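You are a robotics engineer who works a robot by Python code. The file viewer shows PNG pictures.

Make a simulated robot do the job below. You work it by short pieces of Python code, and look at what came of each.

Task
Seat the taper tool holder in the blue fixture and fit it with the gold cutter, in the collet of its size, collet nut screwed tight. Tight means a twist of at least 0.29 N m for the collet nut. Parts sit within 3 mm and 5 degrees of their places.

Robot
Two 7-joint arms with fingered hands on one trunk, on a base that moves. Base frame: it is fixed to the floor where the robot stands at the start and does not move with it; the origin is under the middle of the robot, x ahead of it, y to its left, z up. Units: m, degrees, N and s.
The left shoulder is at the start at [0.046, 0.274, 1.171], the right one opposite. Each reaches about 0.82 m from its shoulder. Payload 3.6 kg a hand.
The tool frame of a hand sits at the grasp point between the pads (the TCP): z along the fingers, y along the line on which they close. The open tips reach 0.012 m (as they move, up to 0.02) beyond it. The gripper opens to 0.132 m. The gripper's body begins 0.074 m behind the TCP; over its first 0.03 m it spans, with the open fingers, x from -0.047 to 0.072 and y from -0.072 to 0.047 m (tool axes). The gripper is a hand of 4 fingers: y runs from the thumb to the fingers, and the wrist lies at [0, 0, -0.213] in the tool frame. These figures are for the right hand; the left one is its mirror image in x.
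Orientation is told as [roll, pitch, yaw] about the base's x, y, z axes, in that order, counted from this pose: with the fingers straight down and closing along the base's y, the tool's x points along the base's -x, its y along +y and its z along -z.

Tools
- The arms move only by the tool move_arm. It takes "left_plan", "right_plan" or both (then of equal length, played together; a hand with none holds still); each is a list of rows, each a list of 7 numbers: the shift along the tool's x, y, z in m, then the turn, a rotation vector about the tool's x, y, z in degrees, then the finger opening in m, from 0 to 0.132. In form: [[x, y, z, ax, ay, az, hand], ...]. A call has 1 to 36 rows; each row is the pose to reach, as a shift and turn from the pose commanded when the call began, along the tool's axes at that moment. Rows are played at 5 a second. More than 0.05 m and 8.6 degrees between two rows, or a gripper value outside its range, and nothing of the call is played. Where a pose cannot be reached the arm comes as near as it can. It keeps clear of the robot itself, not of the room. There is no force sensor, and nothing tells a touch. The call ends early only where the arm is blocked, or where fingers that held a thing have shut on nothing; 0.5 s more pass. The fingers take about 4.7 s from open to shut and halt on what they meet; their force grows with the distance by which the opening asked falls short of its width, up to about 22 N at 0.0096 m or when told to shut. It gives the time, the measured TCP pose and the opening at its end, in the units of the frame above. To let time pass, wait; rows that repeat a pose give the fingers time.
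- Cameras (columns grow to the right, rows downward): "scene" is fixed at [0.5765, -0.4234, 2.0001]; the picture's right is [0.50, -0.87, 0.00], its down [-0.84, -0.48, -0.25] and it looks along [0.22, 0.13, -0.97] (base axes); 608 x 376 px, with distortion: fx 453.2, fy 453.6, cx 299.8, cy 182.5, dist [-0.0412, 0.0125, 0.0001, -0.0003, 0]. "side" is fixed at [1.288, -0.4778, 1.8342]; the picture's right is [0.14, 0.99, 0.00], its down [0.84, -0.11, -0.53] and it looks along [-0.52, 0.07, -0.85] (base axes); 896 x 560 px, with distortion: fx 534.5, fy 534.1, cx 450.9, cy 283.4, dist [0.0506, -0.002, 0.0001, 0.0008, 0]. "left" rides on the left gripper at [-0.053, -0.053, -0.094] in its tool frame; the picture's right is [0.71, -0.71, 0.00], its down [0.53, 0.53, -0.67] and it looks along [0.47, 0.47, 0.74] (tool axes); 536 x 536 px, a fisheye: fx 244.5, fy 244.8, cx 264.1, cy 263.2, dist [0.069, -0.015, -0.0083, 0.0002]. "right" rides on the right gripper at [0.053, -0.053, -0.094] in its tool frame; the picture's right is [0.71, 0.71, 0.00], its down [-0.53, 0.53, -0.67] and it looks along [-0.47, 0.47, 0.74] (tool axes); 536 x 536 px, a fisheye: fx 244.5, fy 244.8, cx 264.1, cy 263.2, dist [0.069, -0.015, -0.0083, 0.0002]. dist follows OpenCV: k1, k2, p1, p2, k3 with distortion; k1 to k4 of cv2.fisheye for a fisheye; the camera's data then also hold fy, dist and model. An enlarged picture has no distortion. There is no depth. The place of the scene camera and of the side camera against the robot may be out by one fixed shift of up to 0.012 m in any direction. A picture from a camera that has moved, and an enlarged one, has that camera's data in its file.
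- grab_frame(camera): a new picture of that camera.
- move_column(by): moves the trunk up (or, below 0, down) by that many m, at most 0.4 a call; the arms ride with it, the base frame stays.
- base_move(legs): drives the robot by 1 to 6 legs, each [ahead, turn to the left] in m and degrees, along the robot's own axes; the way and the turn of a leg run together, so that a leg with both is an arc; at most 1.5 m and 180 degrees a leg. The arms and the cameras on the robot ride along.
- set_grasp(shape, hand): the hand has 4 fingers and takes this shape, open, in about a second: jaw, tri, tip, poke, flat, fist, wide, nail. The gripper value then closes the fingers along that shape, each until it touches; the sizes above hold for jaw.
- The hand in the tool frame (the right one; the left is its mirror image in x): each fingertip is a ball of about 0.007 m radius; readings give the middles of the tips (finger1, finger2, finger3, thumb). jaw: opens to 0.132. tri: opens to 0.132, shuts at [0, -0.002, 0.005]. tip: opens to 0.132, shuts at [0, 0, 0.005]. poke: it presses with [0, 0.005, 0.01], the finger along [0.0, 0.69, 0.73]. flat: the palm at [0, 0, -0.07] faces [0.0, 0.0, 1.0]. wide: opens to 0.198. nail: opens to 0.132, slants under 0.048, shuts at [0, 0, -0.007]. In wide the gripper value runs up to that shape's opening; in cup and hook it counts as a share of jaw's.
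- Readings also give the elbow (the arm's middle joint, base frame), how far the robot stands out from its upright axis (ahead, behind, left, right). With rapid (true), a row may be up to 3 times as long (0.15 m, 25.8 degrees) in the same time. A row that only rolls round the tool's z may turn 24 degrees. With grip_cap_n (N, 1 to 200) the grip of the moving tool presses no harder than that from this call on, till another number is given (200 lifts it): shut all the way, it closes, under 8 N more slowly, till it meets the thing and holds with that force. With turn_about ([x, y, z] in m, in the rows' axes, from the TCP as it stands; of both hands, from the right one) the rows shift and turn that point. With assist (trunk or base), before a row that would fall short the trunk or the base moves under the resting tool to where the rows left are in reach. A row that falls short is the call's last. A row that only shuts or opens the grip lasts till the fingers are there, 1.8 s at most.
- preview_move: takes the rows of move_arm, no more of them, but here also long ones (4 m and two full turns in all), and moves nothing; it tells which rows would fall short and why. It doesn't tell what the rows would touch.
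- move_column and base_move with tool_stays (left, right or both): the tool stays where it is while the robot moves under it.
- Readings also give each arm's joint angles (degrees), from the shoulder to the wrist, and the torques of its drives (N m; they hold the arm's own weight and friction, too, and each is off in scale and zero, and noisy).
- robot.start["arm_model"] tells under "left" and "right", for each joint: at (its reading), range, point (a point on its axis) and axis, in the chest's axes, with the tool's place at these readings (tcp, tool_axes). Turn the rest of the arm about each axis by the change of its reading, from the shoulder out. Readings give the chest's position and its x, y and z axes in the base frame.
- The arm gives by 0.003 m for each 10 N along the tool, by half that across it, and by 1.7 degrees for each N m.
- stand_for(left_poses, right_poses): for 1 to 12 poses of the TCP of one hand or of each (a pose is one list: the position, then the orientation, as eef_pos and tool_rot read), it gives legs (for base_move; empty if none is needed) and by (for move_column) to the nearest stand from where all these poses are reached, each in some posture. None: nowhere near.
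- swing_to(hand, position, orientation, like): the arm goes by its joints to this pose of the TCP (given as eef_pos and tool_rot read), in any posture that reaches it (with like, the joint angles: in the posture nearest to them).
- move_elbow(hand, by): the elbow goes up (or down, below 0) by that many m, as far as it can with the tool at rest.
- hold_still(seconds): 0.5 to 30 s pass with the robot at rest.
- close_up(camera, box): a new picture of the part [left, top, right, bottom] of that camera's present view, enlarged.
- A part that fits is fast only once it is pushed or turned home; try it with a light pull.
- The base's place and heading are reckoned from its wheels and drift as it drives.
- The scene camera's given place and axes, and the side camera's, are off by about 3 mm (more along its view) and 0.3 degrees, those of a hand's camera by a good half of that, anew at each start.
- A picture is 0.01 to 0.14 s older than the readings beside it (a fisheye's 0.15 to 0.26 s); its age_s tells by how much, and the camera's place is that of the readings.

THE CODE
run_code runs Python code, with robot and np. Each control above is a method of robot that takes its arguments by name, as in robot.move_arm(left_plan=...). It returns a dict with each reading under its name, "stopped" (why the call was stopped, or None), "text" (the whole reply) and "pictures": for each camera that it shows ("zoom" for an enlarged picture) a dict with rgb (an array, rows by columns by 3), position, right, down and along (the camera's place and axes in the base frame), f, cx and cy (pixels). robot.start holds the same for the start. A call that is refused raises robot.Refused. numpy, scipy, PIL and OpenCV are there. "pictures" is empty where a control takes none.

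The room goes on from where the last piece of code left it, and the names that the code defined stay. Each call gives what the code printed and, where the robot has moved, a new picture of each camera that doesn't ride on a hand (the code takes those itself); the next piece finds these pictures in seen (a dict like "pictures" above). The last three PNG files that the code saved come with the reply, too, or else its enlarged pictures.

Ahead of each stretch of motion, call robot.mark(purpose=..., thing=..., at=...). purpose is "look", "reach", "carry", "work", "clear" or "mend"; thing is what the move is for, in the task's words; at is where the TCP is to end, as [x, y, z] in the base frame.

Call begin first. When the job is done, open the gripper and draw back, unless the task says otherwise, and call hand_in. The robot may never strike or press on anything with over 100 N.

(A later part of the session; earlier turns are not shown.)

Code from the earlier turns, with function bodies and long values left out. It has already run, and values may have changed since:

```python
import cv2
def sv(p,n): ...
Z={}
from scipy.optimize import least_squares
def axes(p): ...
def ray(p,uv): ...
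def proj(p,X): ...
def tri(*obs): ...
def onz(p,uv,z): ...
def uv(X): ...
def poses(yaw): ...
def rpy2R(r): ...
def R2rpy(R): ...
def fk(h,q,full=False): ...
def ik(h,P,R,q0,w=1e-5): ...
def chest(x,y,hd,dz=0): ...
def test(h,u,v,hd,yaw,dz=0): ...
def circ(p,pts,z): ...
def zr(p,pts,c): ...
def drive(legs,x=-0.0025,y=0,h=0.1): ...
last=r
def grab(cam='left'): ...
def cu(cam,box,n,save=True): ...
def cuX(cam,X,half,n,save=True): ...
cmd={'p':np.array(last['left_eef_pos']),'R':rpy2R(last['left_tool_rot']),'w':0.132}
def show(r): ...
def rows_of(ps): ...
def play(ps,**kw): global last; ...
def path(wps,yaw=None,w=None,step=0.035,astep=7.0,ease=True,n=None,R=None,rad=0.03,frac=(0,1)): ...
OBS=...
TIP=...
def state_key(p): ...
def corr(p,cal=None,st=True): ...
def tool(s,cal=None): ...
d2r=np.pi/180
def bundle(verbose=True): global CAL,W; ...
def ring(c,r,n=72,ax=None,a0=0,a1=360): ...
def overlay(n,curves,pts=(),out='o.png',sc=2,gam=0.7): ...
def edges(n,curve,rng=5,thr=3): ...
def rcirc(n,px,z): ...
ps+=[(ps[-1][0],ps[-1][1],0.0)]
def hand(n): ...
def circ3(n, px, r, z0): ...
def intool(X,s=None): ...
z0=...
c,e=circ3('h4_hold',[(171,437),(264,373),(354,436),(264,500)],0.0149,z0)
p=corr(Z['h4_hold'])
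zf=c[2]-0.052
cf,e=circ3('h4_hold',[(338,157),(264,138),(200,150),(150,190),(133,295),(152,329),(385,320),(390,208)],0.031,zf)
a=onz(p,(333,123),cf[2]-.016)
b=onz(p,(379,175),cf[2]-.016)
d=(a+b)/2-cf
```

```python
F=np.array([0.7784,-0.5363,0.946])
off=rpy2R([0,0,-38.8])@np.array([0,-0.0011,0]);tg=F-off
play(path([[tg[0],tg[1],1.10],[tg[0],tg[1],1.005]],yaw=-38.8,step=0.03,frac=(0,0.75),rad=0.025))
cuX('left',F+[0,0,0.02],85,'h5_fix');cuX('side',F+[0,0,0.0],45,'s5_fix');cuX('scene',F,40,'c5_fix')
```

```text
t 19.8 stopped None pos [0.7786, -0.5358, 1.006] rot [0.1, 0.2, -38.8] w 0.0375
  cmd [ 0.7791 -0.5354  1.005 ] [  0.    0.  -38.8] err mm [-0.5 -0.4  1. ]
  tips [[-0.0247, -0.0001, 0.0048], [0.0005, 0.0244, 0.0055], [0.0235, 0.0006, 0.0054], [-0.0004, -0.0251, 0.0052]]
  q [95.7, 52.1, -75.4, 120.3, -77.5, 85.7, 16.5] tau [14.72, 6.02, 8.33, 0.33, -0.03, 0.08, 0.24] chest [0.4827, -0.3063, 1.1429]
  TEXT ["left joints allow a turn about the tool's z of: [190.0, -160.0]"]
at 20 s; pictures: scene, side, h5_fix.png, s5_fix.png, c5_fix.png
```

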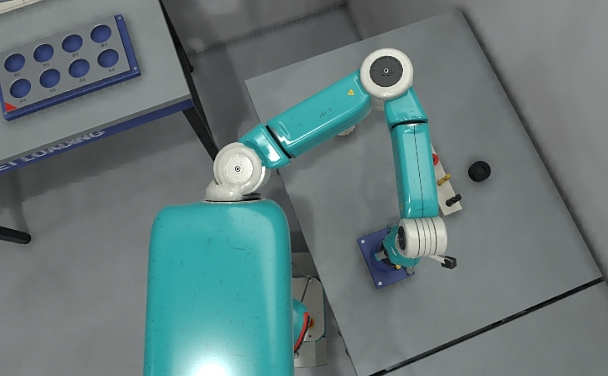

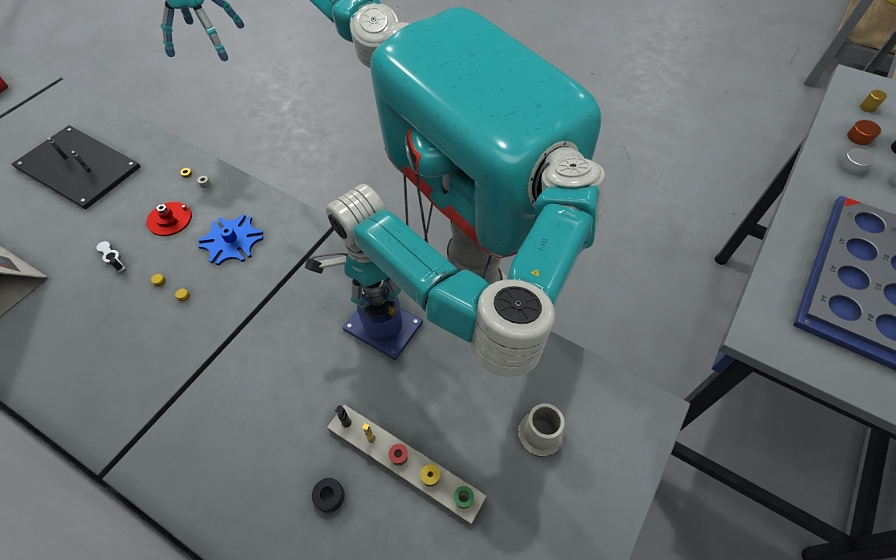

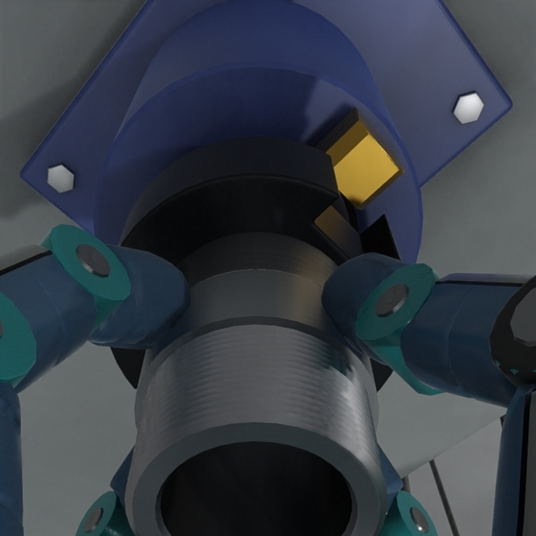

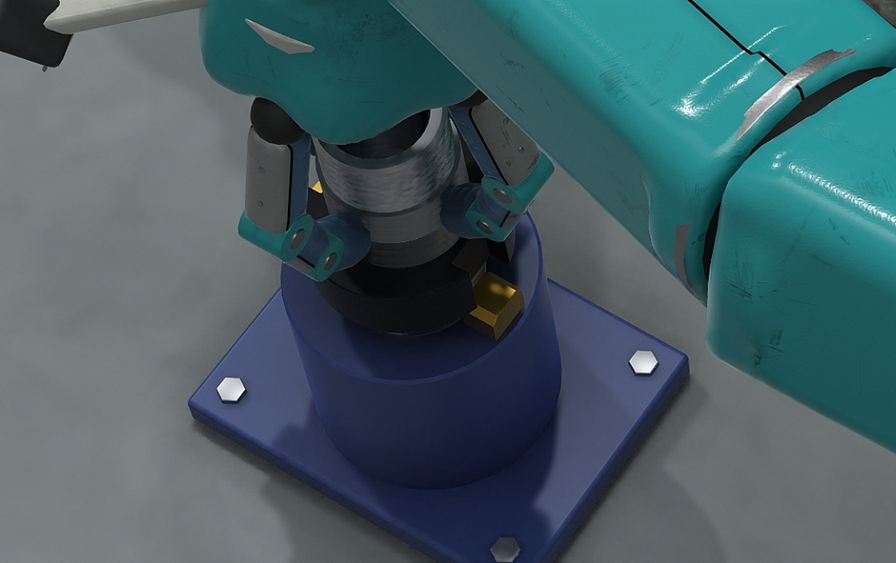

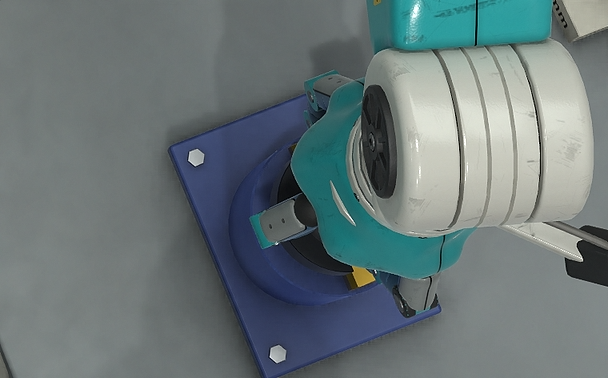

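```python
OBS+=[('bolt2','h5_fix',(61,179)),('bolt4','h5_fix',(468.5,108)),('keyA','h5_fix',(365,172)),('bolt2','h3_fix',(828-536,141.5)),('bolt3','h3_fix',(630-536,321))]
bundle()
p=corr(Z['h5_fix']);zf=1.006-0.0237
cf,e=circ3('h5_fix',[(335,194),(260,174),(190,186),(122,240),(111,350),(135,387),(392,372),(398,258)],0.031,zf);print('flange',cf,e,intool(cf))
for q,z in [((335,194),0),((311,223),0),((328,154),-.016),((384,215),-.016)]:
    d=onz(p,q,cf[2]+z)-cf;print(np.degrees(np.arctan2(d[1],d[0]))+180,np.linalg.norm(d[:2]))
p=corr(Z['s5_fix'])
for q,z in [((472,277),0),((453,262),0),((475,308),-.016),((508,263),-.016)]:
    d=onz(p,q,cf[2]+z)-cf;print(np.degrees(np.arctan2(d[1],d[0])),np.linalg.norm(d[:2]))
```

```text
left [1.8548 0.1388 1.3666] [-0.0864 -0.0484  0.2583]
side [ 0.6917 -1.2514 -0.1989] [ 0.1132 -0.2157  0.0353]
scene [ 0.9419 -0.4006  4.4148] [-0.1154 -0.2695  0.2523]
common [ 5.733  10.145  -5.0769] [-0.0002  0.011   0.6076]
4.6 [-0.1617  0.2046  0.2346] [ 0.0769 -0.0749 -0.0144]
7.1 [ 0.2278 -0.4983 -0.559 ] [-0.105  -0.0263  0.0258]
10.0 [-0.141   0.034   0.2565] [-0.1419  0.1289 -0.0115]
13.3 [-0.0691  0.1387 -0.064 ] [ 0.0632 -0.0064 -0.0819]
19.8 [0.1418 0.1169 0.139 ] [ 0.0143 -0.024  -0.0072]
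black [ 0.9744 -0.6109  0.9514] [0.53 0.51 1.02]
bolt1 [ 0.7748 -0.6029  0.8747] [0.49 0.51 0.85]
bolt2 [ 0.8421 -0.5189  0.8743] [0.47 0.46 0.73]
bolt3 [ 0.7818 -0.4701  0.8744] [0.6  0.51 0.9 ]
bolt4 [ 0.7143 -0.5542  0.8744] [0.47 0.55 1.14]
fixtop [ 0.7785 -0.5366  0.9457] [0.61 0.52 1.22]
gold [ 1.0092 -0.5679  0.9508] [0.47 0.47 0.68]
goldbase [ 1.0091 -0.568   0.8803] [0.54 0.53 0.91]
green [ 1.1276 -0.4203  0.9022] [0.61 0.58 1.  ]
holdtop [ 1.0335 -0.2672  1.0132] [0.47 0.48 0.92]
keyA [ 0.759  -0.5608  0.9581] [0.38 0.41 0.69]
keyB [ 0.7978 -0.5123  0.9577] [0.4  0.41 0.7 ]
nut [ 1.0918 -0.6441  0.8861] [0.61 0.62 0.92]
rackc1 [ 0.9781 -0.6456  0.8793] [0.58 0.6  1.04]
red [ 1.0466 -0.5215  0.9029] [0.52 0.51 0.8 ]
yellow [ 1.0872 -0.4709  0.9028] [0.59 0.57 0.92]
rms 0.6081394416654327 [(('nut', 'h0_nut'), array([-1.6, -0.3])), (('keyB', 'h1_fix'), array([-0.6, -1.6])), (('gold', 'h1_col'), array([ 2. , -0.4])), (('gold', 'h2_col'), array([ 1.6, -0.3])), (('h2_tips', 0), array([1.7, 0.8])), (('s2_hand', 3), array([-0.7, -1.8]))]
flange [ 0.7792 -0.5351  0.979 ] 0.056 [-0.0001  0.0009  0.027 ]
68.085224252683 0.030978812520447832
70.48931403303652 0.024357852266928128
69.41079185111806 0.0322612818570839
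37.59554610796417 0.03161097802487073
38.05425608551393 0.03088030879467777
36.63869572830007 0.023132315819257544
35.23990786271028 0.03151725013629479
68.12613888173976 0.031178686292908413
at 20 s; pictures: none, as the robot has not moved
```

```python
play(path([[0.7786,-0.5363,0.9855]],yaw=-39.9,step=0.005))
cuX('left',F+[0,0,0.02],100,'h6_fix');cuX('side',F+[0,0,0.0],45,'s6_fix')
```

```text
t 21.3 stopped None pos [0.7787, -0.5361, 0.9909] rot [0.1, 0.1, -40.0] w 0.0375
  cmd [ 0.7786 -0.5363  0.9855] [  0.    0.  -39.9] err mm [0.1 0.2 5.4]
  tips [[-0.0247, -0.0001, 0.0048], [0.0005, 0.0244, 0.0055], [0.0235, 0.0006, 0.0054], [0.0001, -0.0253, 0.0043]]
  q [94.1, 51.4, -76.4, 120.4, -80.0, 84.6, 15.6] tau [11.03, 4.26, 5.24, 1.28, -0.15, -0.21, 0.28] chest [0.4823, -0.3059, 1.143]
  TEXT ["left joints allow a turn about the tool's z of: [190.0, -160.0]"]
at 21 s; pictures: scene, side, h6_fix.png, s6_fix.png
```

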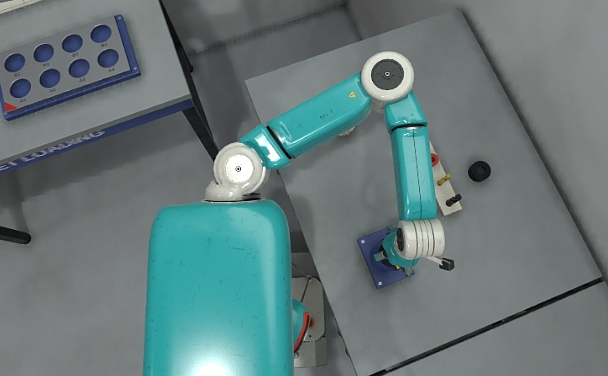

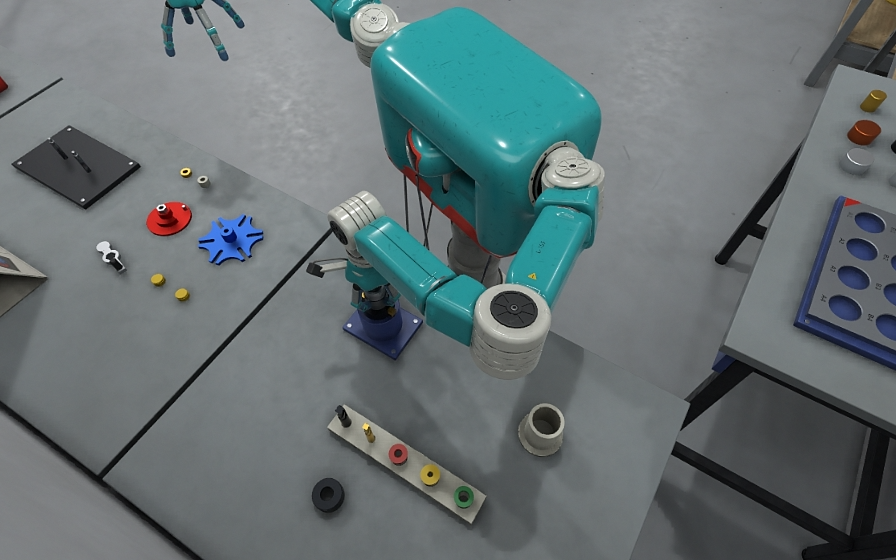

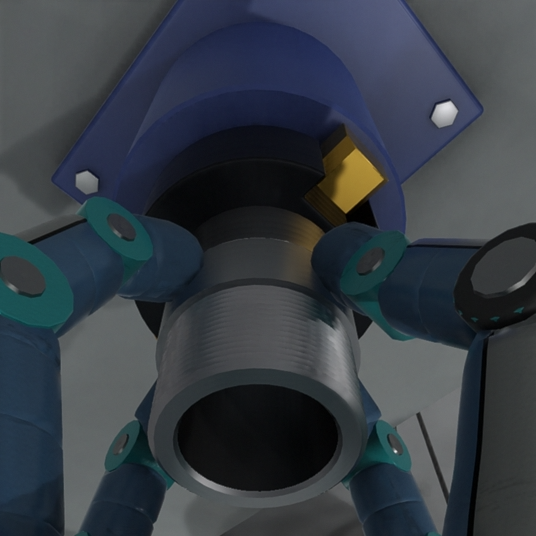

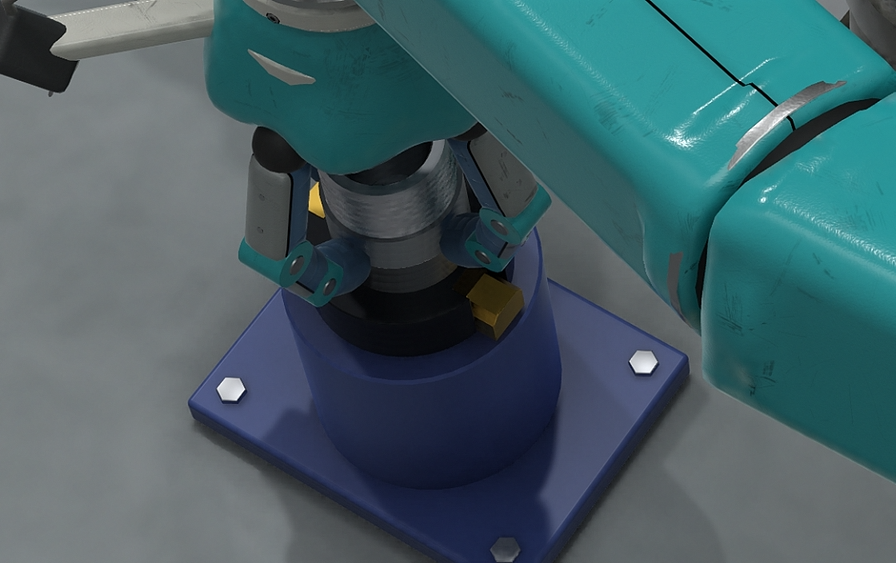

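```python
robot.mark(purpose='clear',thing='taper tool holder',at=[0.7786,-0.5363,1.05])
play([(np.array([0.7786,-0.5363,0.9895]),cmd['R'],0.056)])
Rc=W['red']
robot.mark(purpose='reach',thing='red 12 mm collet',at=[float(Rc[0]),float(Rc[1]),0.904])
play(path([[0.7786,-0.5363,1.055],[Rc[0],Rc[1],1.02],[Rc[0],Rc[1],0.94]],yaw=6.3,w=0.05,step=0.03,frac=(0.15,0.8),rad=0.025))
cuX('left',Rc,60,'h7_col');cuX('side',F+[0,0,0.035],45,'s7_fix');cuX('scene',F+[0,0,0.02],35,'c7_fix')
```

```text
t 22.0 stopped None pos [0.7785, -0.5358, 0.9911] rot [0.0, 0.0, -39.9] w 0.0434
  cmd [ 0.7786 -0.5363  0.9895] [  0.    0.  -39.9] err mm [-0.1  0.5  1.6]
  tips [[-0.0277, -0.0006, 0.0048], [0.0003, 0.027, 0.0051], [0.0273, 0.0, 0.0045], [0.0, -0.0277, 0.0046]]
  q [94.1, 51.4, -76.4, 120.5, -79.9, 84.6, 15.7] tau [10.42, 4.25, 4.65, 1.42, -0.14, -0.04, 0.27] chest [0.4822, -0.3059, 1.1429]
  TEXT ["left joints allow a turn about the tool's z of: [190.0, -160.0]"]
t 25.9 stopped None pos [1.0467, -0.5195, 0.9406] rot [0.1, 0.1, 6.4] w 0.0506
  cmd [ 1.0466 -0.5215  0.94  ] [0.  0.  6.3] err mm [0.1 2.  0.6]
  tips [[-0.0322, -0.0002, 0.005], [0.0004, 0.0317, 0.0054], [0.0322, -0.0006, 0.0045], [0.0002, -0.0324, 0.0058]]
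  q [81.3, 72.4, -81.1, 94.2, -82.3, 80.0, 11.9] tau [11.12, 6.39, 5.22, 1.55, -0.11, 0.03, 0.28] chest [0.4811, -0.3054, 1.1446]
  TEXT ["left joints allow a turn about the tool's z of: [180.0, -160.0]"]
at 26 s; pictures: scene, side, h7_col.png, s7_fix.png, c7_fix.png
```

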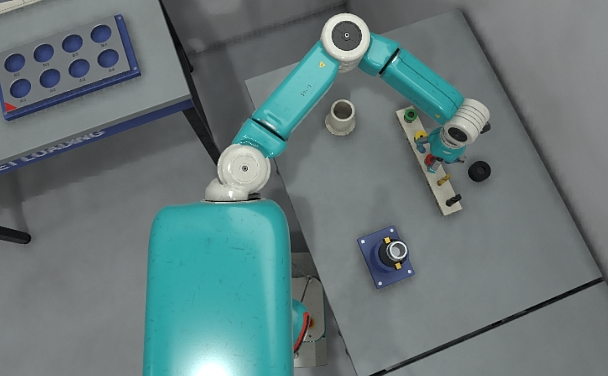

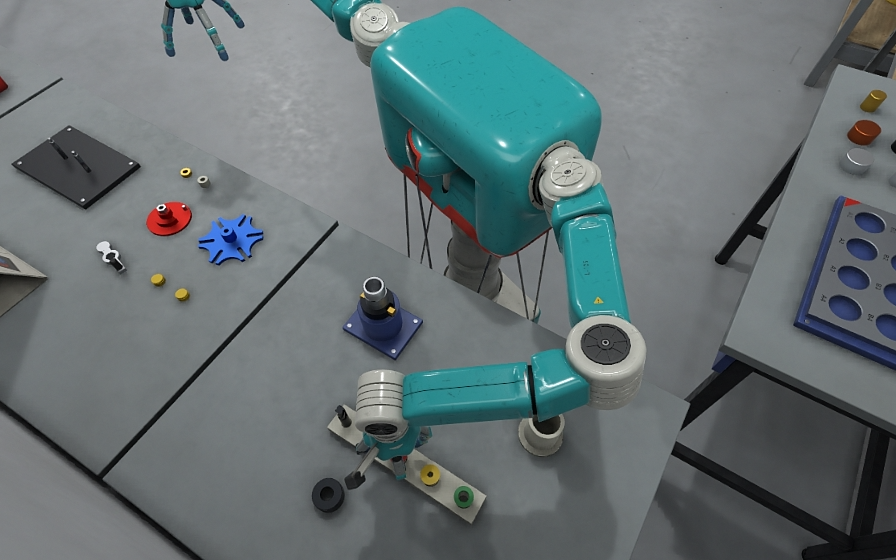

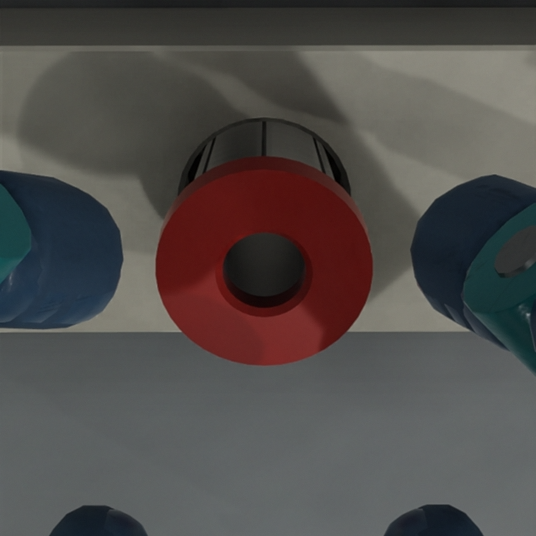

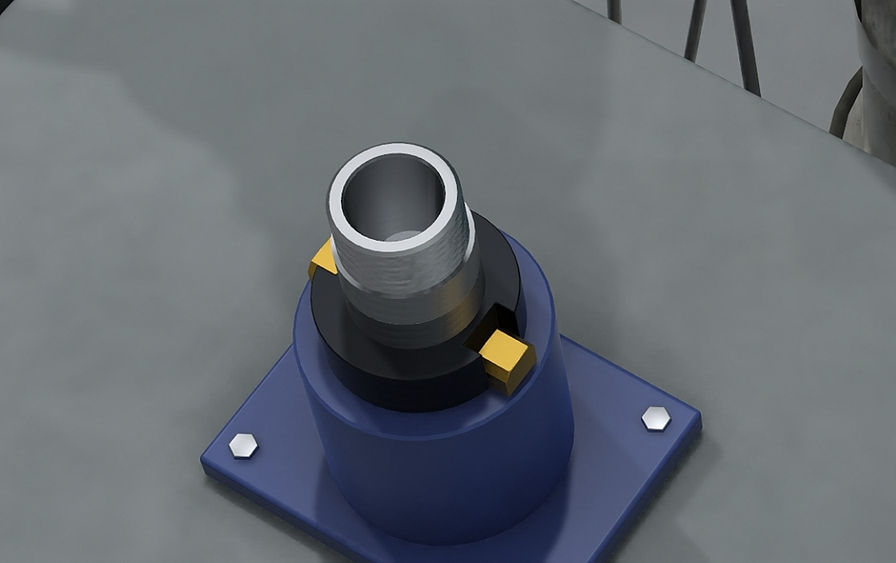

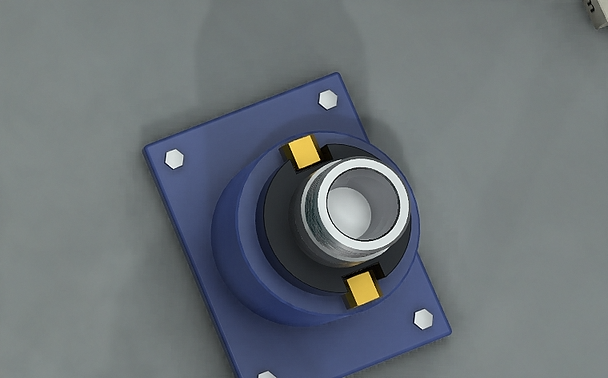

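```python
hand('h7');cuX('left',W['gold']-[0,0,0.03],60,'h7_gold');cuX('left',W['nut'],45,'h7_nut')
X,e=tri((corr(Z['s7_fix']),(393.5,197)),(corr(Z['c7_fix']),(363.5,203.5)));print('holder top',X,e)
for n in ['s7_fix','c7_fix']: print(rcirc(n,edges(n,ring(X,0.0149),3),X[2]))
print('flange top',zr(corr(Z['s7_fix']),[(311,285),(410,379),(350,358),(520,280),(500,230),(460,368)],F[:2]),'bottom',zr(corr(Z['s7_fix']),[(415,411),(350,389),(470,398),(326,355),(526,305)],F[:2]))
px=edges('h7_col',ring(Rc,0.0073),8);print(rcirc('h7_col',px,Rc[2]))
x,e=rcirc('h7_col',[(156,265),(264,365),(373,265),(264,170)],Rc[2]);print(x,e)
p=corr(Z['h7_col'])
for z in np.arange(0.002,0.008,0.001): print(z,np.linalg.norm(onz(p,(264,157),Rc[2]-z)[:2]-x[:2]))
print('hole r',np.linalg.norm(onz(p,(264,118),0.8795)[:2]-x[:2]),'body r',np.linalg.norm(onz(p,(264,122),0.8795)[:2]-x[:2]))
print(proj(p,[x[0],x[1],Rc[2]]))
print('bore bottom',tri((corr(Z['c7_fix']),(345,214)),(corr(Z['s7_fix']),(410,261))))
```

```text
holder top [ 0.7787 -0.5365  1.0193] [np.float64(0.2), np.float64(0.2)]
(array([ 0.7786, -0.5365,  0.0149]), 0.03)
(array([ 0.7784, -0.5365,  0.0149]), 0.042)
flange top (array([0.9677, 0.0311]), np.float64(0.0005344932967124857)) bottom (array([0.9474, 0.0312]), np.float64(0.00011152822964679901))
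(array([ 1.0465, -0.5231,  0.0067]), 0.063)
[ 1.0467 -0.5232  0.0156] 0.02
0.002 0.01655102606302424
0.003 0.016129894263122713
0.004 0.015708762593206353
0.005 0.015287631064017175
0.006 0.014866499687514977
0.007 0.014445368477053454
hole r 0.013634901668099593 body r 0.0130239448212695
[[264.554  274.4842]]
bore bottom (array([ 0.7783, -0.5364,  0.9826]), [np.float64(0.35), np.float64(0.35)])
at 26 s; pictures: h7.png, h7_gold.png, h7_nut.png
```

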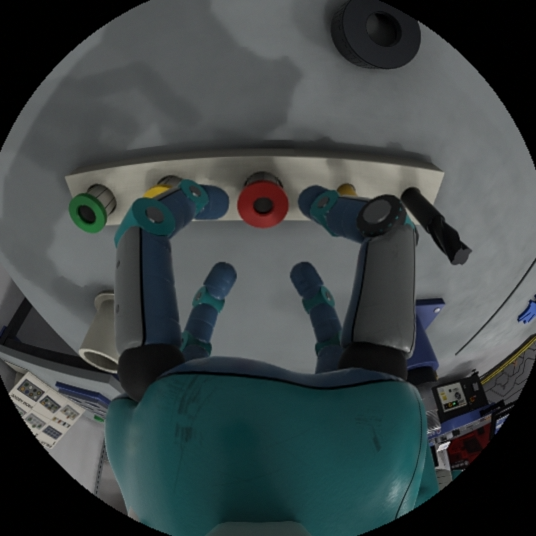

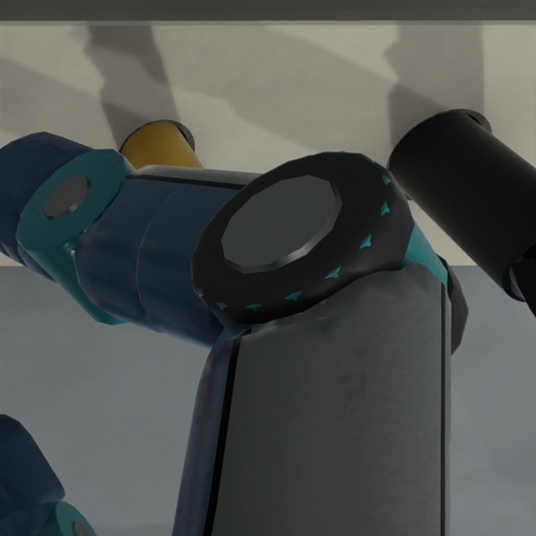

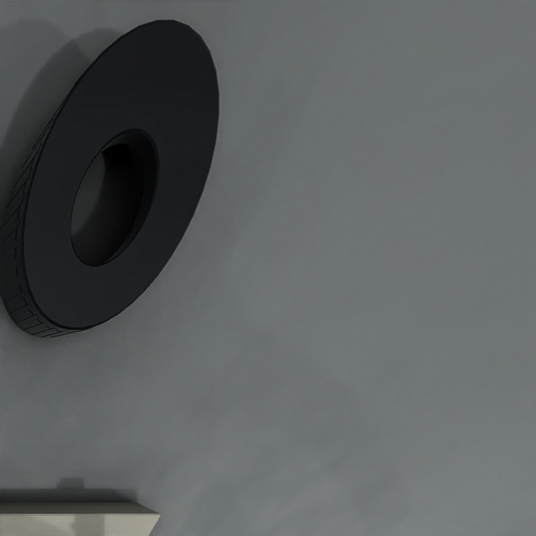

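```python
OBS+=[('red','h7_col',(264.5,274.3)),('rackc1','h7_nut',(160,515)),('seat','s7_fix',(393.5,197)),('seat','c7_fix',(363.5,203.5))]
CIR=[]
def addc(pt,rn,r,n,rng=4,px=None):
    c=W[pt]
    if px is None:
        px=edges(n,ring(c,r),rng);x,e=rcirc(n,px,c[2])
    else: x,e=rcirc(n,px,c[2])
    px=edges(n,ring([x[0],x[1],c[2]],x[2]),2,thr=1);x,e=rcirc(n,px,c[2]);print(pt,rn,n,x.round(5)*1e3,e,len(px))
    CIR.append((pt,rn,n,proj(corr(Z[n]),ring([x[0],x[1],c[2]],x[2],9)[:8])))
for n,g in [('s_cut',4),('c_cut',3),('h1_col',4),('h2_col',4)]: addc('red','head',0.016,n,g)
addc('red','head',0.016,'h7_col',px=[(156,265),(264,365),(373,265),(264,170)])
for n in ['h0_fix','h1_fix','h2_fix','s_fix','c_fix']: addc('fixtop','fb',0.0243,n,3)
for n in ['h2_hold','s_hold','c_hold']: addc('holdtop','hb',0.0149,n,3)
addc('nut','nb',0.011,'s_nut');addc('nut','nb',0.011,'c_cut',3);addc('nut','nb',0.011,'h7_nut',px=[(137,129),(158,165),(92,266),(71,228),(138,228),(90,165)])
def bundle(verbose=True):
    global CAL,W,RAD
    sts=sorted({state_key(Z[n]) for _,n,_ in OBS if Z[n]['cam']=='left'}|{state_key(Z[n]) for n,_,_ in TIP}|{state_key(Z[c[2]]) for c in CIR if Z[c[2]]['cam']=='left'})
    sig={'left':[.0012]*3+[.15*d2r]*3,'side':[.003,.003,.005]+[.3*d2r]*3,'scene':[.003,.003,.005]+[.3*d2r]*3,'common':[.015,.015,.008,.05*d2r,.05*d2r,2*d2r]}
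    for s in sts: sig[s]=[.0004]*3+[.1*d2r]*3
    ks=list(sig);pn=sorted({k for k,_,_ in OBS});sg=np.concatenate([sig[k] for k in ks]);rn=sorted({c[1] for c in CIR});N=len(sg)
    def un(x):
        y=x[:N]*sg;return {k:y[6*i:6*i+6] for i,k in enumerate(ks)},{k:x[N+3*i:N+3*i+3]*1e-3 for i,k in enumerate(pn)},dict(zip(rn,x[N+3*len(pn):]*1e-3))
    names={n for _,n,_ in OBS}|{n for n,_,_ in TIP}|{c[2] for c in CIR}
    def f(x):
        cal,P,Rd=un(x);cc={n:corr(Z[n],cal) for n in names};r=[x[:N]]
        for k,n,q in OBS: r.append((proj(cc[n],P[k])[0]-q)/1.2)
        for n,i,q in TIP:
            s=Z[n]['state'];Pp,Rr=tool(s,cal);X=Pp+Rr@np.array(s['left_fingertips'][i]);dd=(X-cc[n]['position'])@cc[n]['along']
            r.append((proj(cc[n],X)[0]-q)*dd/cc[n]['f']/0.001)
        for k,rk,n,px in CIR:
            p=cc[n];d=np.c_[(px[:,0]-p['cx'])/p['f'],(px[:,1]-p['cy'])/p['f'],np.ones(len(px))]@axes(p).T;t=(P[k][2]-p['position'][2])/d[:,2]
            X=p['position']+d*t[:,None];r.append((np.linalg.norm(X[:,:2]-P[k][:2],axis=1)-Rd[rk])*p['f']/t/1.2)
        return np.concatenate(r)
    x0=np.r_[np.zeros(N),np.concatenate([(W[k] if k in W else tri(*[(corr(Z[n]),q) for kk,n,q in OBS if kk==k])[0])*1e3 for k in pn]),[15]*len(rn)]
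    s=least_squares(f,x0,method='lm');CAL,W,RAD=un(s.x);cov=np.linalg.inv(s.jac.T@s.jac);sd=np.sqrt(np.diag(cov))
    if verbose:
        for k in ks: print(k,(CAL[k][:3]*1e3).round(2),(CAL[k][3:]/d2r).round(2))
        for i,k in enumerate(pn): print(k,W[k],sd[N+3*i:N+3*i+3].round(2))
        rr=s.fun[N:N+2*len(OBS+TIP)].reshape(-1,2);print(RAD)
        print('rms',np.sqrt((rr**2).mean()),np.sqrt((s.fun[N+2*len(OBS+TIP):]**2).mean()),[(o[:2],r.round(1)) for o,r in zip(OBS+TIP,rr) if np.abs(r).max()>1.5])
OBS+=[('bolt2','h6_fix',(87,182.5)),('bolt4','h6_fix',(444.5,114)),('keyA','h6_fix',(351.5,181))]
bundle()
```

```text
red head s_cut [1046.38 -521.59   16.21] 0.007 69
red head c_cut [1046.88 -521.09   16.17] 0.019 65
red head h1_col [1047.41 -520.72   16.19] 0.005 70
red head h2_col [1046.63 -521.19   16.18] 0.019 67
red head h7_col [1046.79 -523.17   15.67] 0.017 69
fixtop fb h0_fix [ 778.47 -537.1    24.24] 0.016 60
fixtop fb h1_fix [ 778.36 -536.1    24.43] 0.004 65
fixtop fb h2_fix [ 778.49 -536.31   24.38] 0.021 64
fixtop fb s_fix [ 778.18 -536.66   24.39] 0.017 55
fixtop fb c_fix [ 778.51 -536.41   24.38] 0.007 62
holdtop hb h2_hold [1033.62 -267.07   14.76] 0.012 66
holdtop hb s_hold [1033.04 -267.21   14.94] 0.009 67
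holdtop hb c_hold [1033.4  -267.14   14.95] 0.015 72
nut nb s_nut [1091.63 -644.31   11.36] 0.017 57
nut nb c_cut [1091.97 -643.67   10.88] 0.092 64
nut nb h7_nut [1090.6  -642.5    10.93] 0.041 51
left [ 1.89 -0.02  0.44] [-0.14 -0.02  0.38]
side [ 0.13 -0.74  0.48] [ 0.27 -0.23 -0.02]
scene [ 0.33 -0.76  3.13] [-0.3  -0.31  0.26]
common [ 8.75 11.27 -4.67] [-0.    0.02  0.48]
4.6 [-0.43  0.13  0.38] [ 0.06  0.03 -0.02]
7.1 [ 0.35 -0.73 -1.4 ] [-0.06  0.1  -0.02]
10.0 [-0.22 -0.25 -0.29] [ 0.04  0.13 -0.02]
13.3 [-0.05  0.41 -0.36] [ 0.15 -0.07 -0.1 ]
19.8 [-0.08  0.12  0.2 ] [ 0.01  0.03 -0.01]
21.3 [-0.14 -0.09 -0.02] [-0.02  0.01 -0.  ]
25.9 [0.56 0.4  1.51] [-0.09 -0.05  0.04]
black [ 0.974  -0.6116  0.9501] [0.52 0.5  1.01]
bolt1 [ 0.7738 -0.6032  0.8741] [0.47 0.49 0.84]
bolt2 [ 0.8415 -0.5192  0.874 ] [0.43 0.44 0.73]
bolt3 [ 0.7811 -0.4703  0.8742] [0.57 0.5  0.9 ]
bolt4 [ 0.7132 -0.5543  0.8742] [0.45 0.52 1.09]
fixtop [ 0.7777 -0.5368  0.9453] [0.37 0.39 0.67]
gold [ 1.0089 -0.5687  0.9497] [0.46 0.46 0.69]
goldbase [ 1.0085 -0.5687  0.8787] [0.5  0.5  0.89]
green [ 1.1276 -0.4211  0.9005] [0.58 0.57 0.96]
holdtop [ 1.0336 -0.2674  1.0125] [0.44 0.44 0.77]
keyA [ 0.7583 -0.5611  0.9578] [0.38 0.41 0.71]
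keyB [ 0.7973 -0.5126  0.9574] [0.4  0.41 0.72]
nut [ 1.0912 -0.645   0.8844] [0.54 0.56 0.78]
rackc1 [ 0.9774 -0.6464  0.8776] [0.55 0.55 0.91]
red [ 1.0463 -0.5221  0.9018] [0.44 0.44 0.66]
seat [ 0.7783 -0.5367  1.0187] [0.56 0.47 1.02]
yellow [ 1.087  -0.4717  0.9012] [0.55 0.55 0.9 ]
{'fb': np.float64(0.024409137286224552), 'hb': np.float64(0.014892638455278355), 'head': np.float64(0.016127765930467598), 'nb': np.float64(0.011274183571809133)}
rms 0.5956117587168944 0.4400138557924916 [(('s2_hand', 3), array([-0.6, -2. ]))]
at 26 s; pictures: none, as the robot has not moved
```

```python
def findc(n,c,r,rng=8):
    px=edges(n,ring(c,r),rng,thr=1);x,e=rcirc(n,px,c[2]);px=edges(n,ring([x[0],x[1],c[2]],x[2]),2.5,thr=1);return circ3(n,px,r,c[2])
def redhead(n,z0):
    im=Z[n]['rgb'].astype(float);m=((im[:,:,0]>1.6*im[:,:,1])&(im[:,:,0]>35)&(im[:,:,2]>0.6*im[:,:,1])).astype(np.uint8)
    m=cv2.morphologyEx(m,cv2.MORPH_OPEN,np.ones((3,3)));c=max(cv2.findContours(m,cv2.RETR_EXTERNAL,cv2.CHAIN_APPROX_NONE)[0],key=cv2.contourArea).reshape(-1,2).astype(float)
    c=c[c[:,1]>c[:,1].mean()-15][::6];x,e=rcirc(n,c,z0);return findc(n,np.array([x[0],x[1],z0]),x[2],3)[0],x[2]
def collet(n,z0):
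    c,r=redhead(n,z0);o=corr(Z[n])['position'];return o+(c-o)*RAD['head']/r
robot.mark(purpose='reach',thing='red 12 mm collet',at=[1.0457,-0.5230,0.9015])
play(path([[1.0457,-0.5235,0.9010]],w=0.044,step=0.012))
cuX('left',np.array(last['left_eef_pos']),75,'h8_col');c=collet('h8_col',0.9);print(c,intool(c),(c-last['left_eef_pos'])*1e3)
```

```text
t 27.4 stopped None pos [1.0466, -0.5226, 0.9014] rot [0.1, 0.1, 6.4] w 0.044
  cmd [ 1.0457 -0.5235  0.901 ] [0.  0.  6.3] err mm [0.9 0.9 0.4]
  tips [[-0.0281, -0.0001, 0.0047], [-0.0004, 0.0296, 0.0048], [0.0289, -0.0007, 0.0047], [0.0003, -0.0287, 0.0054]]
  q [77.7, 70.1, -82.2, 93.0, -85.0, 76.0, 12.3] tau [11.25, 6.63, 5.22, 1.55, -0.13, 0.07, 0.24] chest [0.481, -0.3054, 1.1446]
  TEXT ["left joints allow a turn about the tool's z of: [180.0, -160.0]"]
[ 1.0464 -0.522   0.9027] [ 0.0002  0.0006 -0.0013] [-0.2231  0.5625  1.3313]
at 27 s; pictures: scene, side, h8_col.png
```

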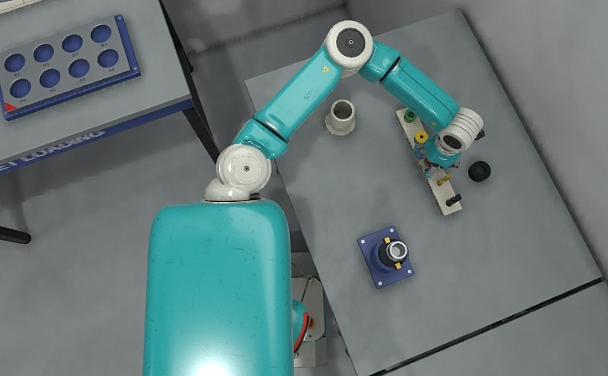

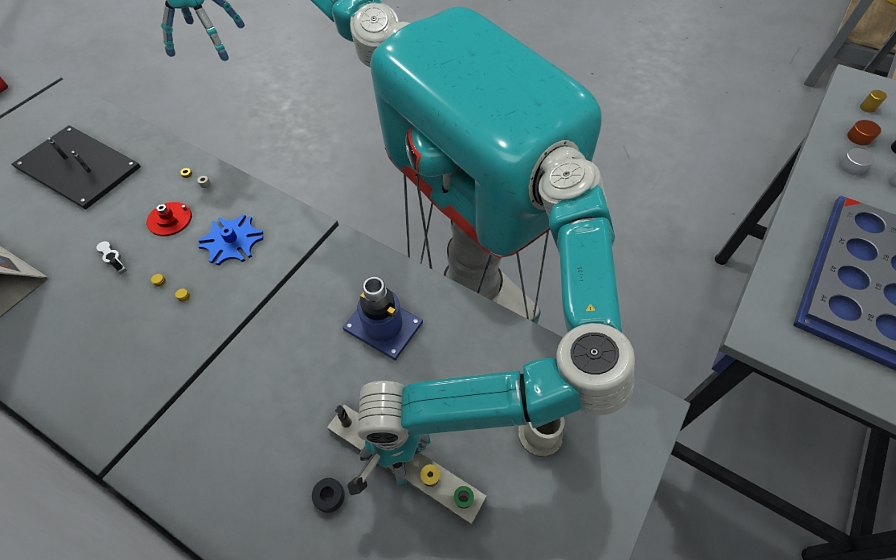

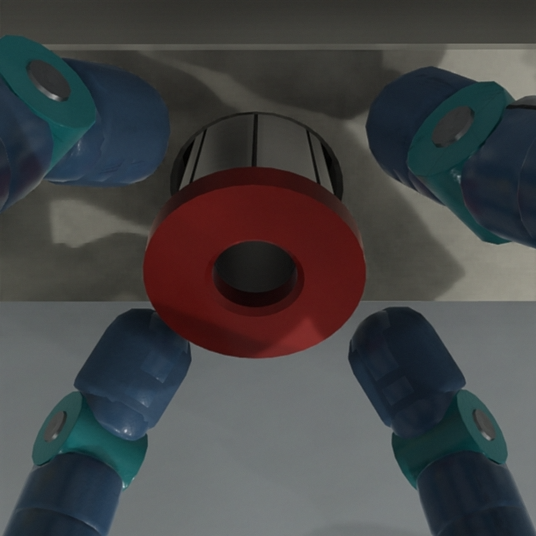

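```python
cuX('left',np.array(last['left_eef_pos']),75,'h8b_col',False);c=collet('h8b_col',0.9);print(c,intool(c),Z['h8b_col']['position'],Z['h8_col']['position'])
print(circ3('h8_col',[(144,272),(367,272),(255,358),(255,184)],RAD['head'],0.9))
print(np.abs(Z['h8b_col']['rgb'].astype(float)-Z['h8_col']['rgb']).mean())
print(collet('h7_col',0.9))
P,R=tool(last);overlay('h8b_col',[ring(c,RAD['head']),ring(c-[0,0,0.004],RAD['head']),ring(c,0.0073)],[P+R@np.array(t) for t in last['left_fingertips']])
q=proj(Z['h7'],[onz(Z['h7_col'],a,0.9) for a in [(156,265),(264,365),(373,265),(264,157)]]);print(q)
im=Z['h7']['rgb'].astype(int);print((im[175:232,263,0]-im[175:232,263,1]))
```

```text
[ 1.0464 -0.522   0.9027] [ 0.0002  0.0006 -0.0013] [ 1.1054 -0.5696  0.9956] [ 1.1054 -0.5696  0.9956]
(array([ 1.0464, -0.5223,  0.9029]), 0.014)
1.5599996751318037
[ 1.0461 -0.522   0.9012]
[[237.3939 204.7936]
 [263.064  228.1498]
 [289.0089 204.7696]
 [263.0904 180.1447]]
[ 0  1  2  5 14 25 37 49 59 66 68 68 68 67 67 67 68 67 67 67 61 49 31 13  3  1  1  2  2  2  1  1  1  1  1  1  4 11 25 44 59 68 74 76 77 77 78 78 78
 78 75 69 53 30 11 -1 -4]
at 27 s; pictures: o.png
```

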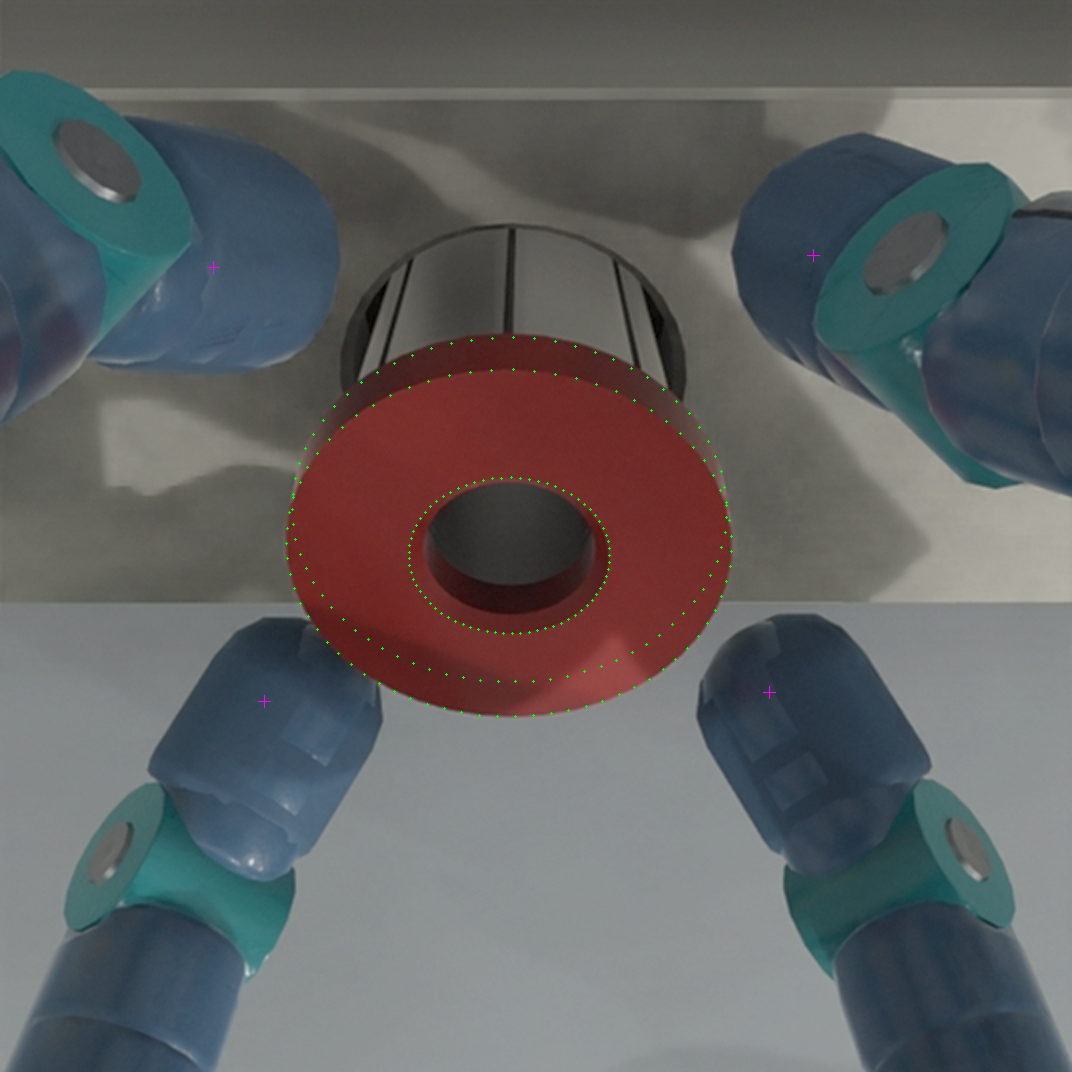

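```python
play([(cmd['p']+[-0.0002,0.0005,0.0022],cmd['R'],0.02)],grip_cap_n=9)
cuX('left',np.array(last['left_eef_pos']),75,'h9_col');c=collet('h9_col',0.9);print(c,intool(c))
```

```text
t 28.1 stopped None pos [1.0457, -0.5218, 0.9038] rot [0.1, 0.1, 6.4] w 0.0252
  cmd [ 1.0455 -0.523   0.9032] [0.  0.  6.3] err mm [0.2 1.2 0.6]
  tips [[-0.0221, 0.0003, 0.0066], [0.0004, 0.0222, 0.006], [0.0201, -0.0002, 0.0049], [-0.0003, -0.0195, 0.0056]]
  q [77.8, 70.3, -82.2, 93.2, -84.9, 76.2, 12.3] tau [11.86, 6.78, 5.68, 1.49, -0.09, 0.07, 0.25] chest [0.4811, -0.3055, 1.1446]
  TEXT ["left joints allow a turn about the tool's z of: [180.0, -160.0]"]
[ 1.0465 -0.5237  0.9048] [-0.0005 -0.0019 -0.001 ]
at 28 s; pictures: scene, side, h9_col.png
```

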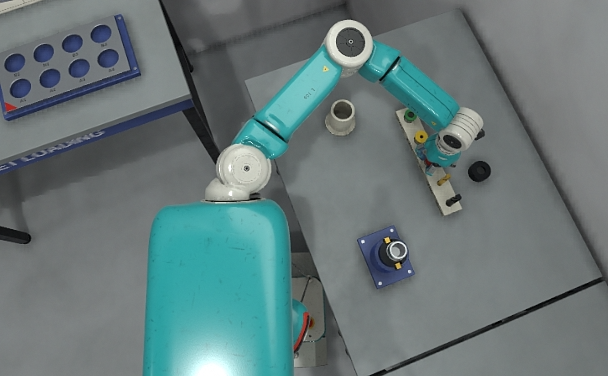

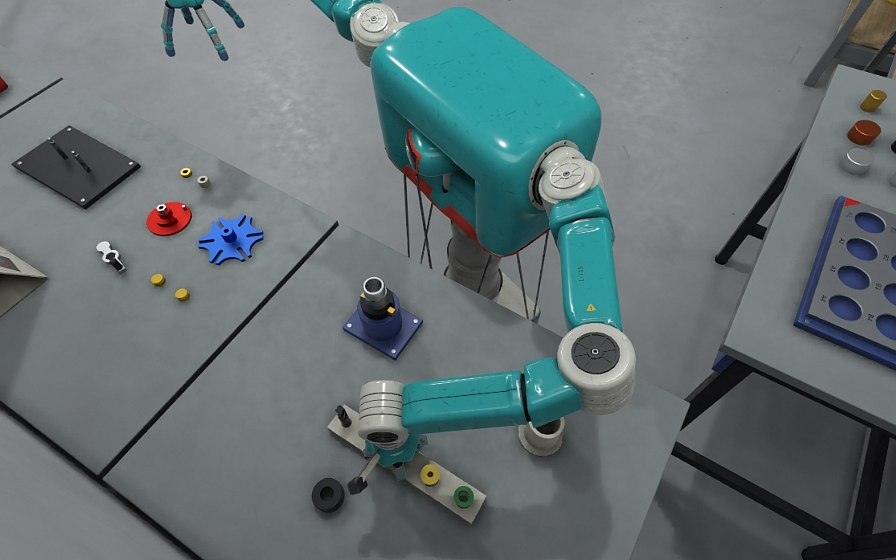

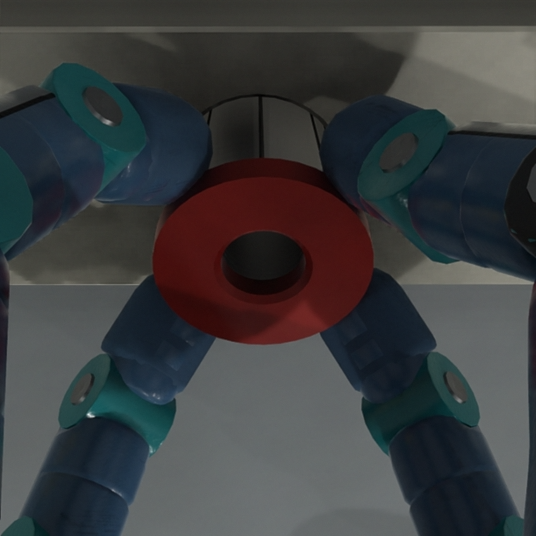

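```python
Hs=np.array([0.7783,-0.5366,1.019])
robot.mark(purpose='carry',thing='red 12 mm collet',at=[0.7783,-0.5366,1.03])
play(path([[1.0455,-0.523,0.995],[0.83,-0.534,1.085],[Hs[0],Hs[1],1.085],[Hs[0],Hs[1],1.066]],yaw=-38,step=0.028,frac=(0.25,0.9),rad=0.035))
cuX('left',Hs+[0,0,0.03],85,'h10');cuX('side',Hs+[0,0,0.02],35,'s10');c=collet('h10',1.066);print(c,intool(c))
```

```text
t 32.0 stopped None pos [0.7791, -0.5366, 1.0679] rot [0.1, 0.1, -37.7] w 0.0249
  cmd [ 0.7783 -0.5366  1.066 ] [  0.   0. -38.] err mm [0.8 0.  1.9]
  tips [[-0.0181, -0.0005, 0.0041], [0.0004, 0.0176, 0.0036], [0.0171, 0.0001, 0.0035], [-0.0004, -0.0158, 0.0045]]
  q [101.8, 53.6, -71.4, 116.9, -69.5, 90.6, 15.3] tau [10.51, 4.62, 5.22, 0.42, -0.16, 0.01, 0.28] chest [0.4812, -0.3056, 1.1441]
  TEXT ["left joints allow a turn about the tool's z of: [190.0, -200.0]"]
[ 0.7797 -0.5338  1.0723] [ 0.0013  0.0026 -0.0044]
at 32 s; pictures: scene, side, h10.png, s10.png
```

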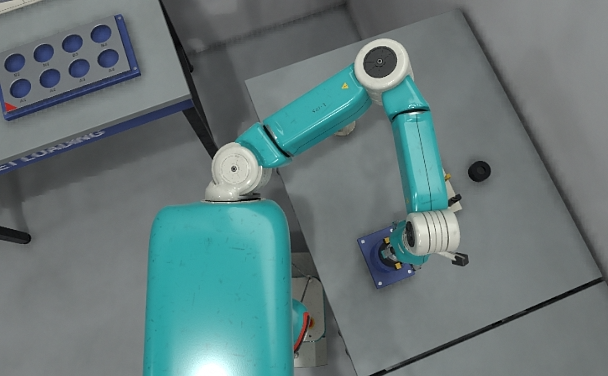

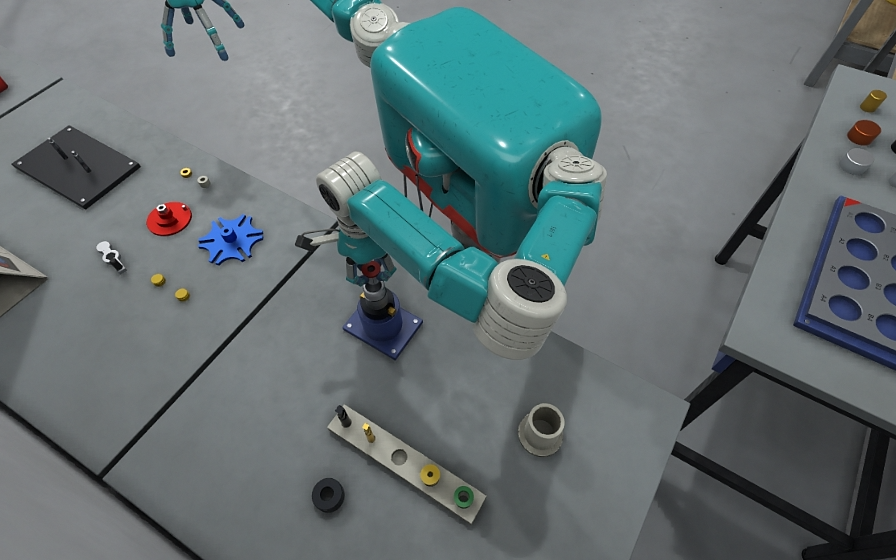

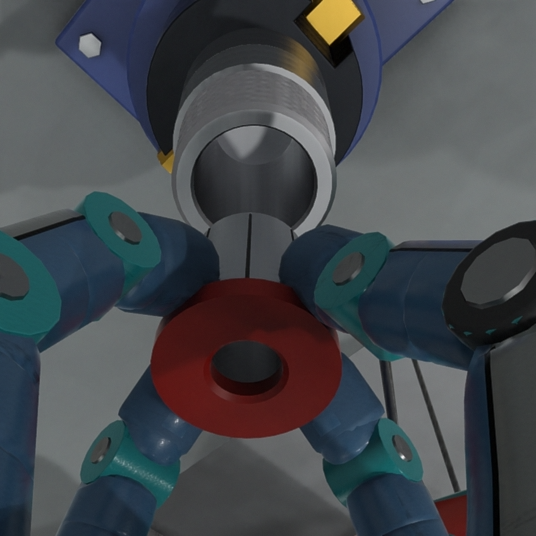

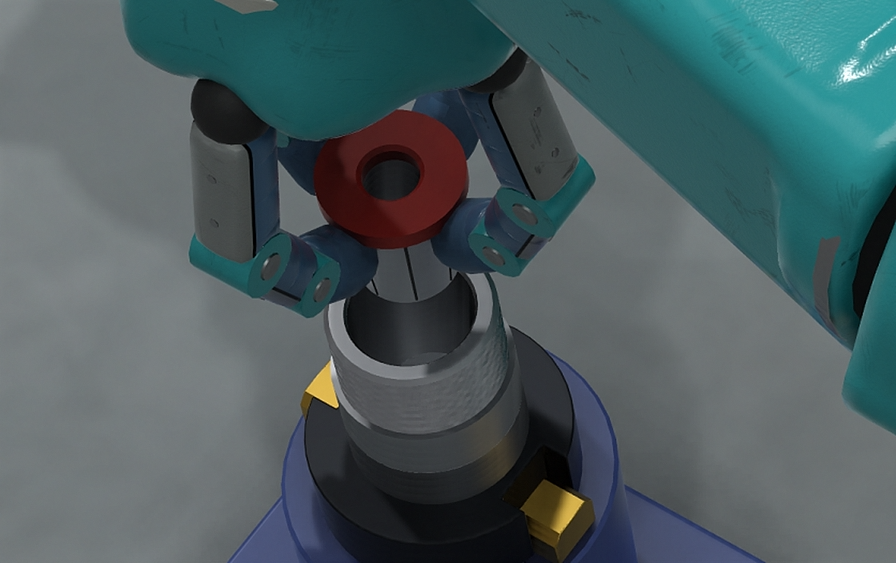

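```python
ph,ps_=corr(Z['h10']),corr(Z['s10'])
print('top',tri((ph,(246,370)),(ps_,(391,173))))
print('holder by hand cam',circ3('h10',[(191,181),(254,125),(317,181),(210,140),(300,142),(200,208),(308,210)],0.0149,1.019))
def fitcirc(views,x0,r=None):
    def f(x):
        rr=x[3] if r is None else r
        return [(np.linalg.norm(onz(p,q,x[2])[:2]-x[:2])-rr)*1e3 for p,qs in views for q in qs]
    s=least_squares(f,x0,x_scale=1e-3);return s.x,np.std(s.fun).round(3)
print('bottom',fitcirc([(ph,[(212,228),(230,217),(251,213),(272,217),(291,229)]),(ps_,[(370,289),(392,301),(416,301),(440,294),(457,277)])],[0.778,-0.536,1.035,0.011]))
print('holder',fitcirc([(ph,[(191,181),(254,125),(317,181),(210,140),(300,142)]),(ps_,[(344,311),(410,366),(476,308),(362,350),(460,346)])],[0.778,-0.536,1.02,0.015]))
```

```text
top (array([ 0.7792, -0.5343,  1.073 ]), [np.float64(0.72), np.float64(0.72)])
holder by hand cam (array([ 0.7783, -0.5352,  1.0052]), 0.166)
bottom (array([ 0.7785, -0.5342,  1.0394,  0.0115]), np.float64(0.246))
holder (array([ 0.778 , -0.5378,  1.0159,  0.0148]), np.float64(1.067))
at 32 s; pictures: none, as the robot has not moved
```

```python
cuX('left',Hs+[0,0,0.03],85,'h10b',False);print(Z['h10b']['position'],Z['h10']['position'],Z['h10b']['age_s'],Z['h10b']['f'])
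overlay('h10b',[ring(Hs,0.0149),ring(Hs-[0,0,0.001],0.02),ring(W['fixtop'],0.039)],[W['bolt2'],W['keyA'],W['bolt4']])
```

```text
[ 0.7895 -0.6106  1.1613] [ 0.7895 -0.6106  1.1613] 0.225 693.6
at 32 s; pictures: o.png
```

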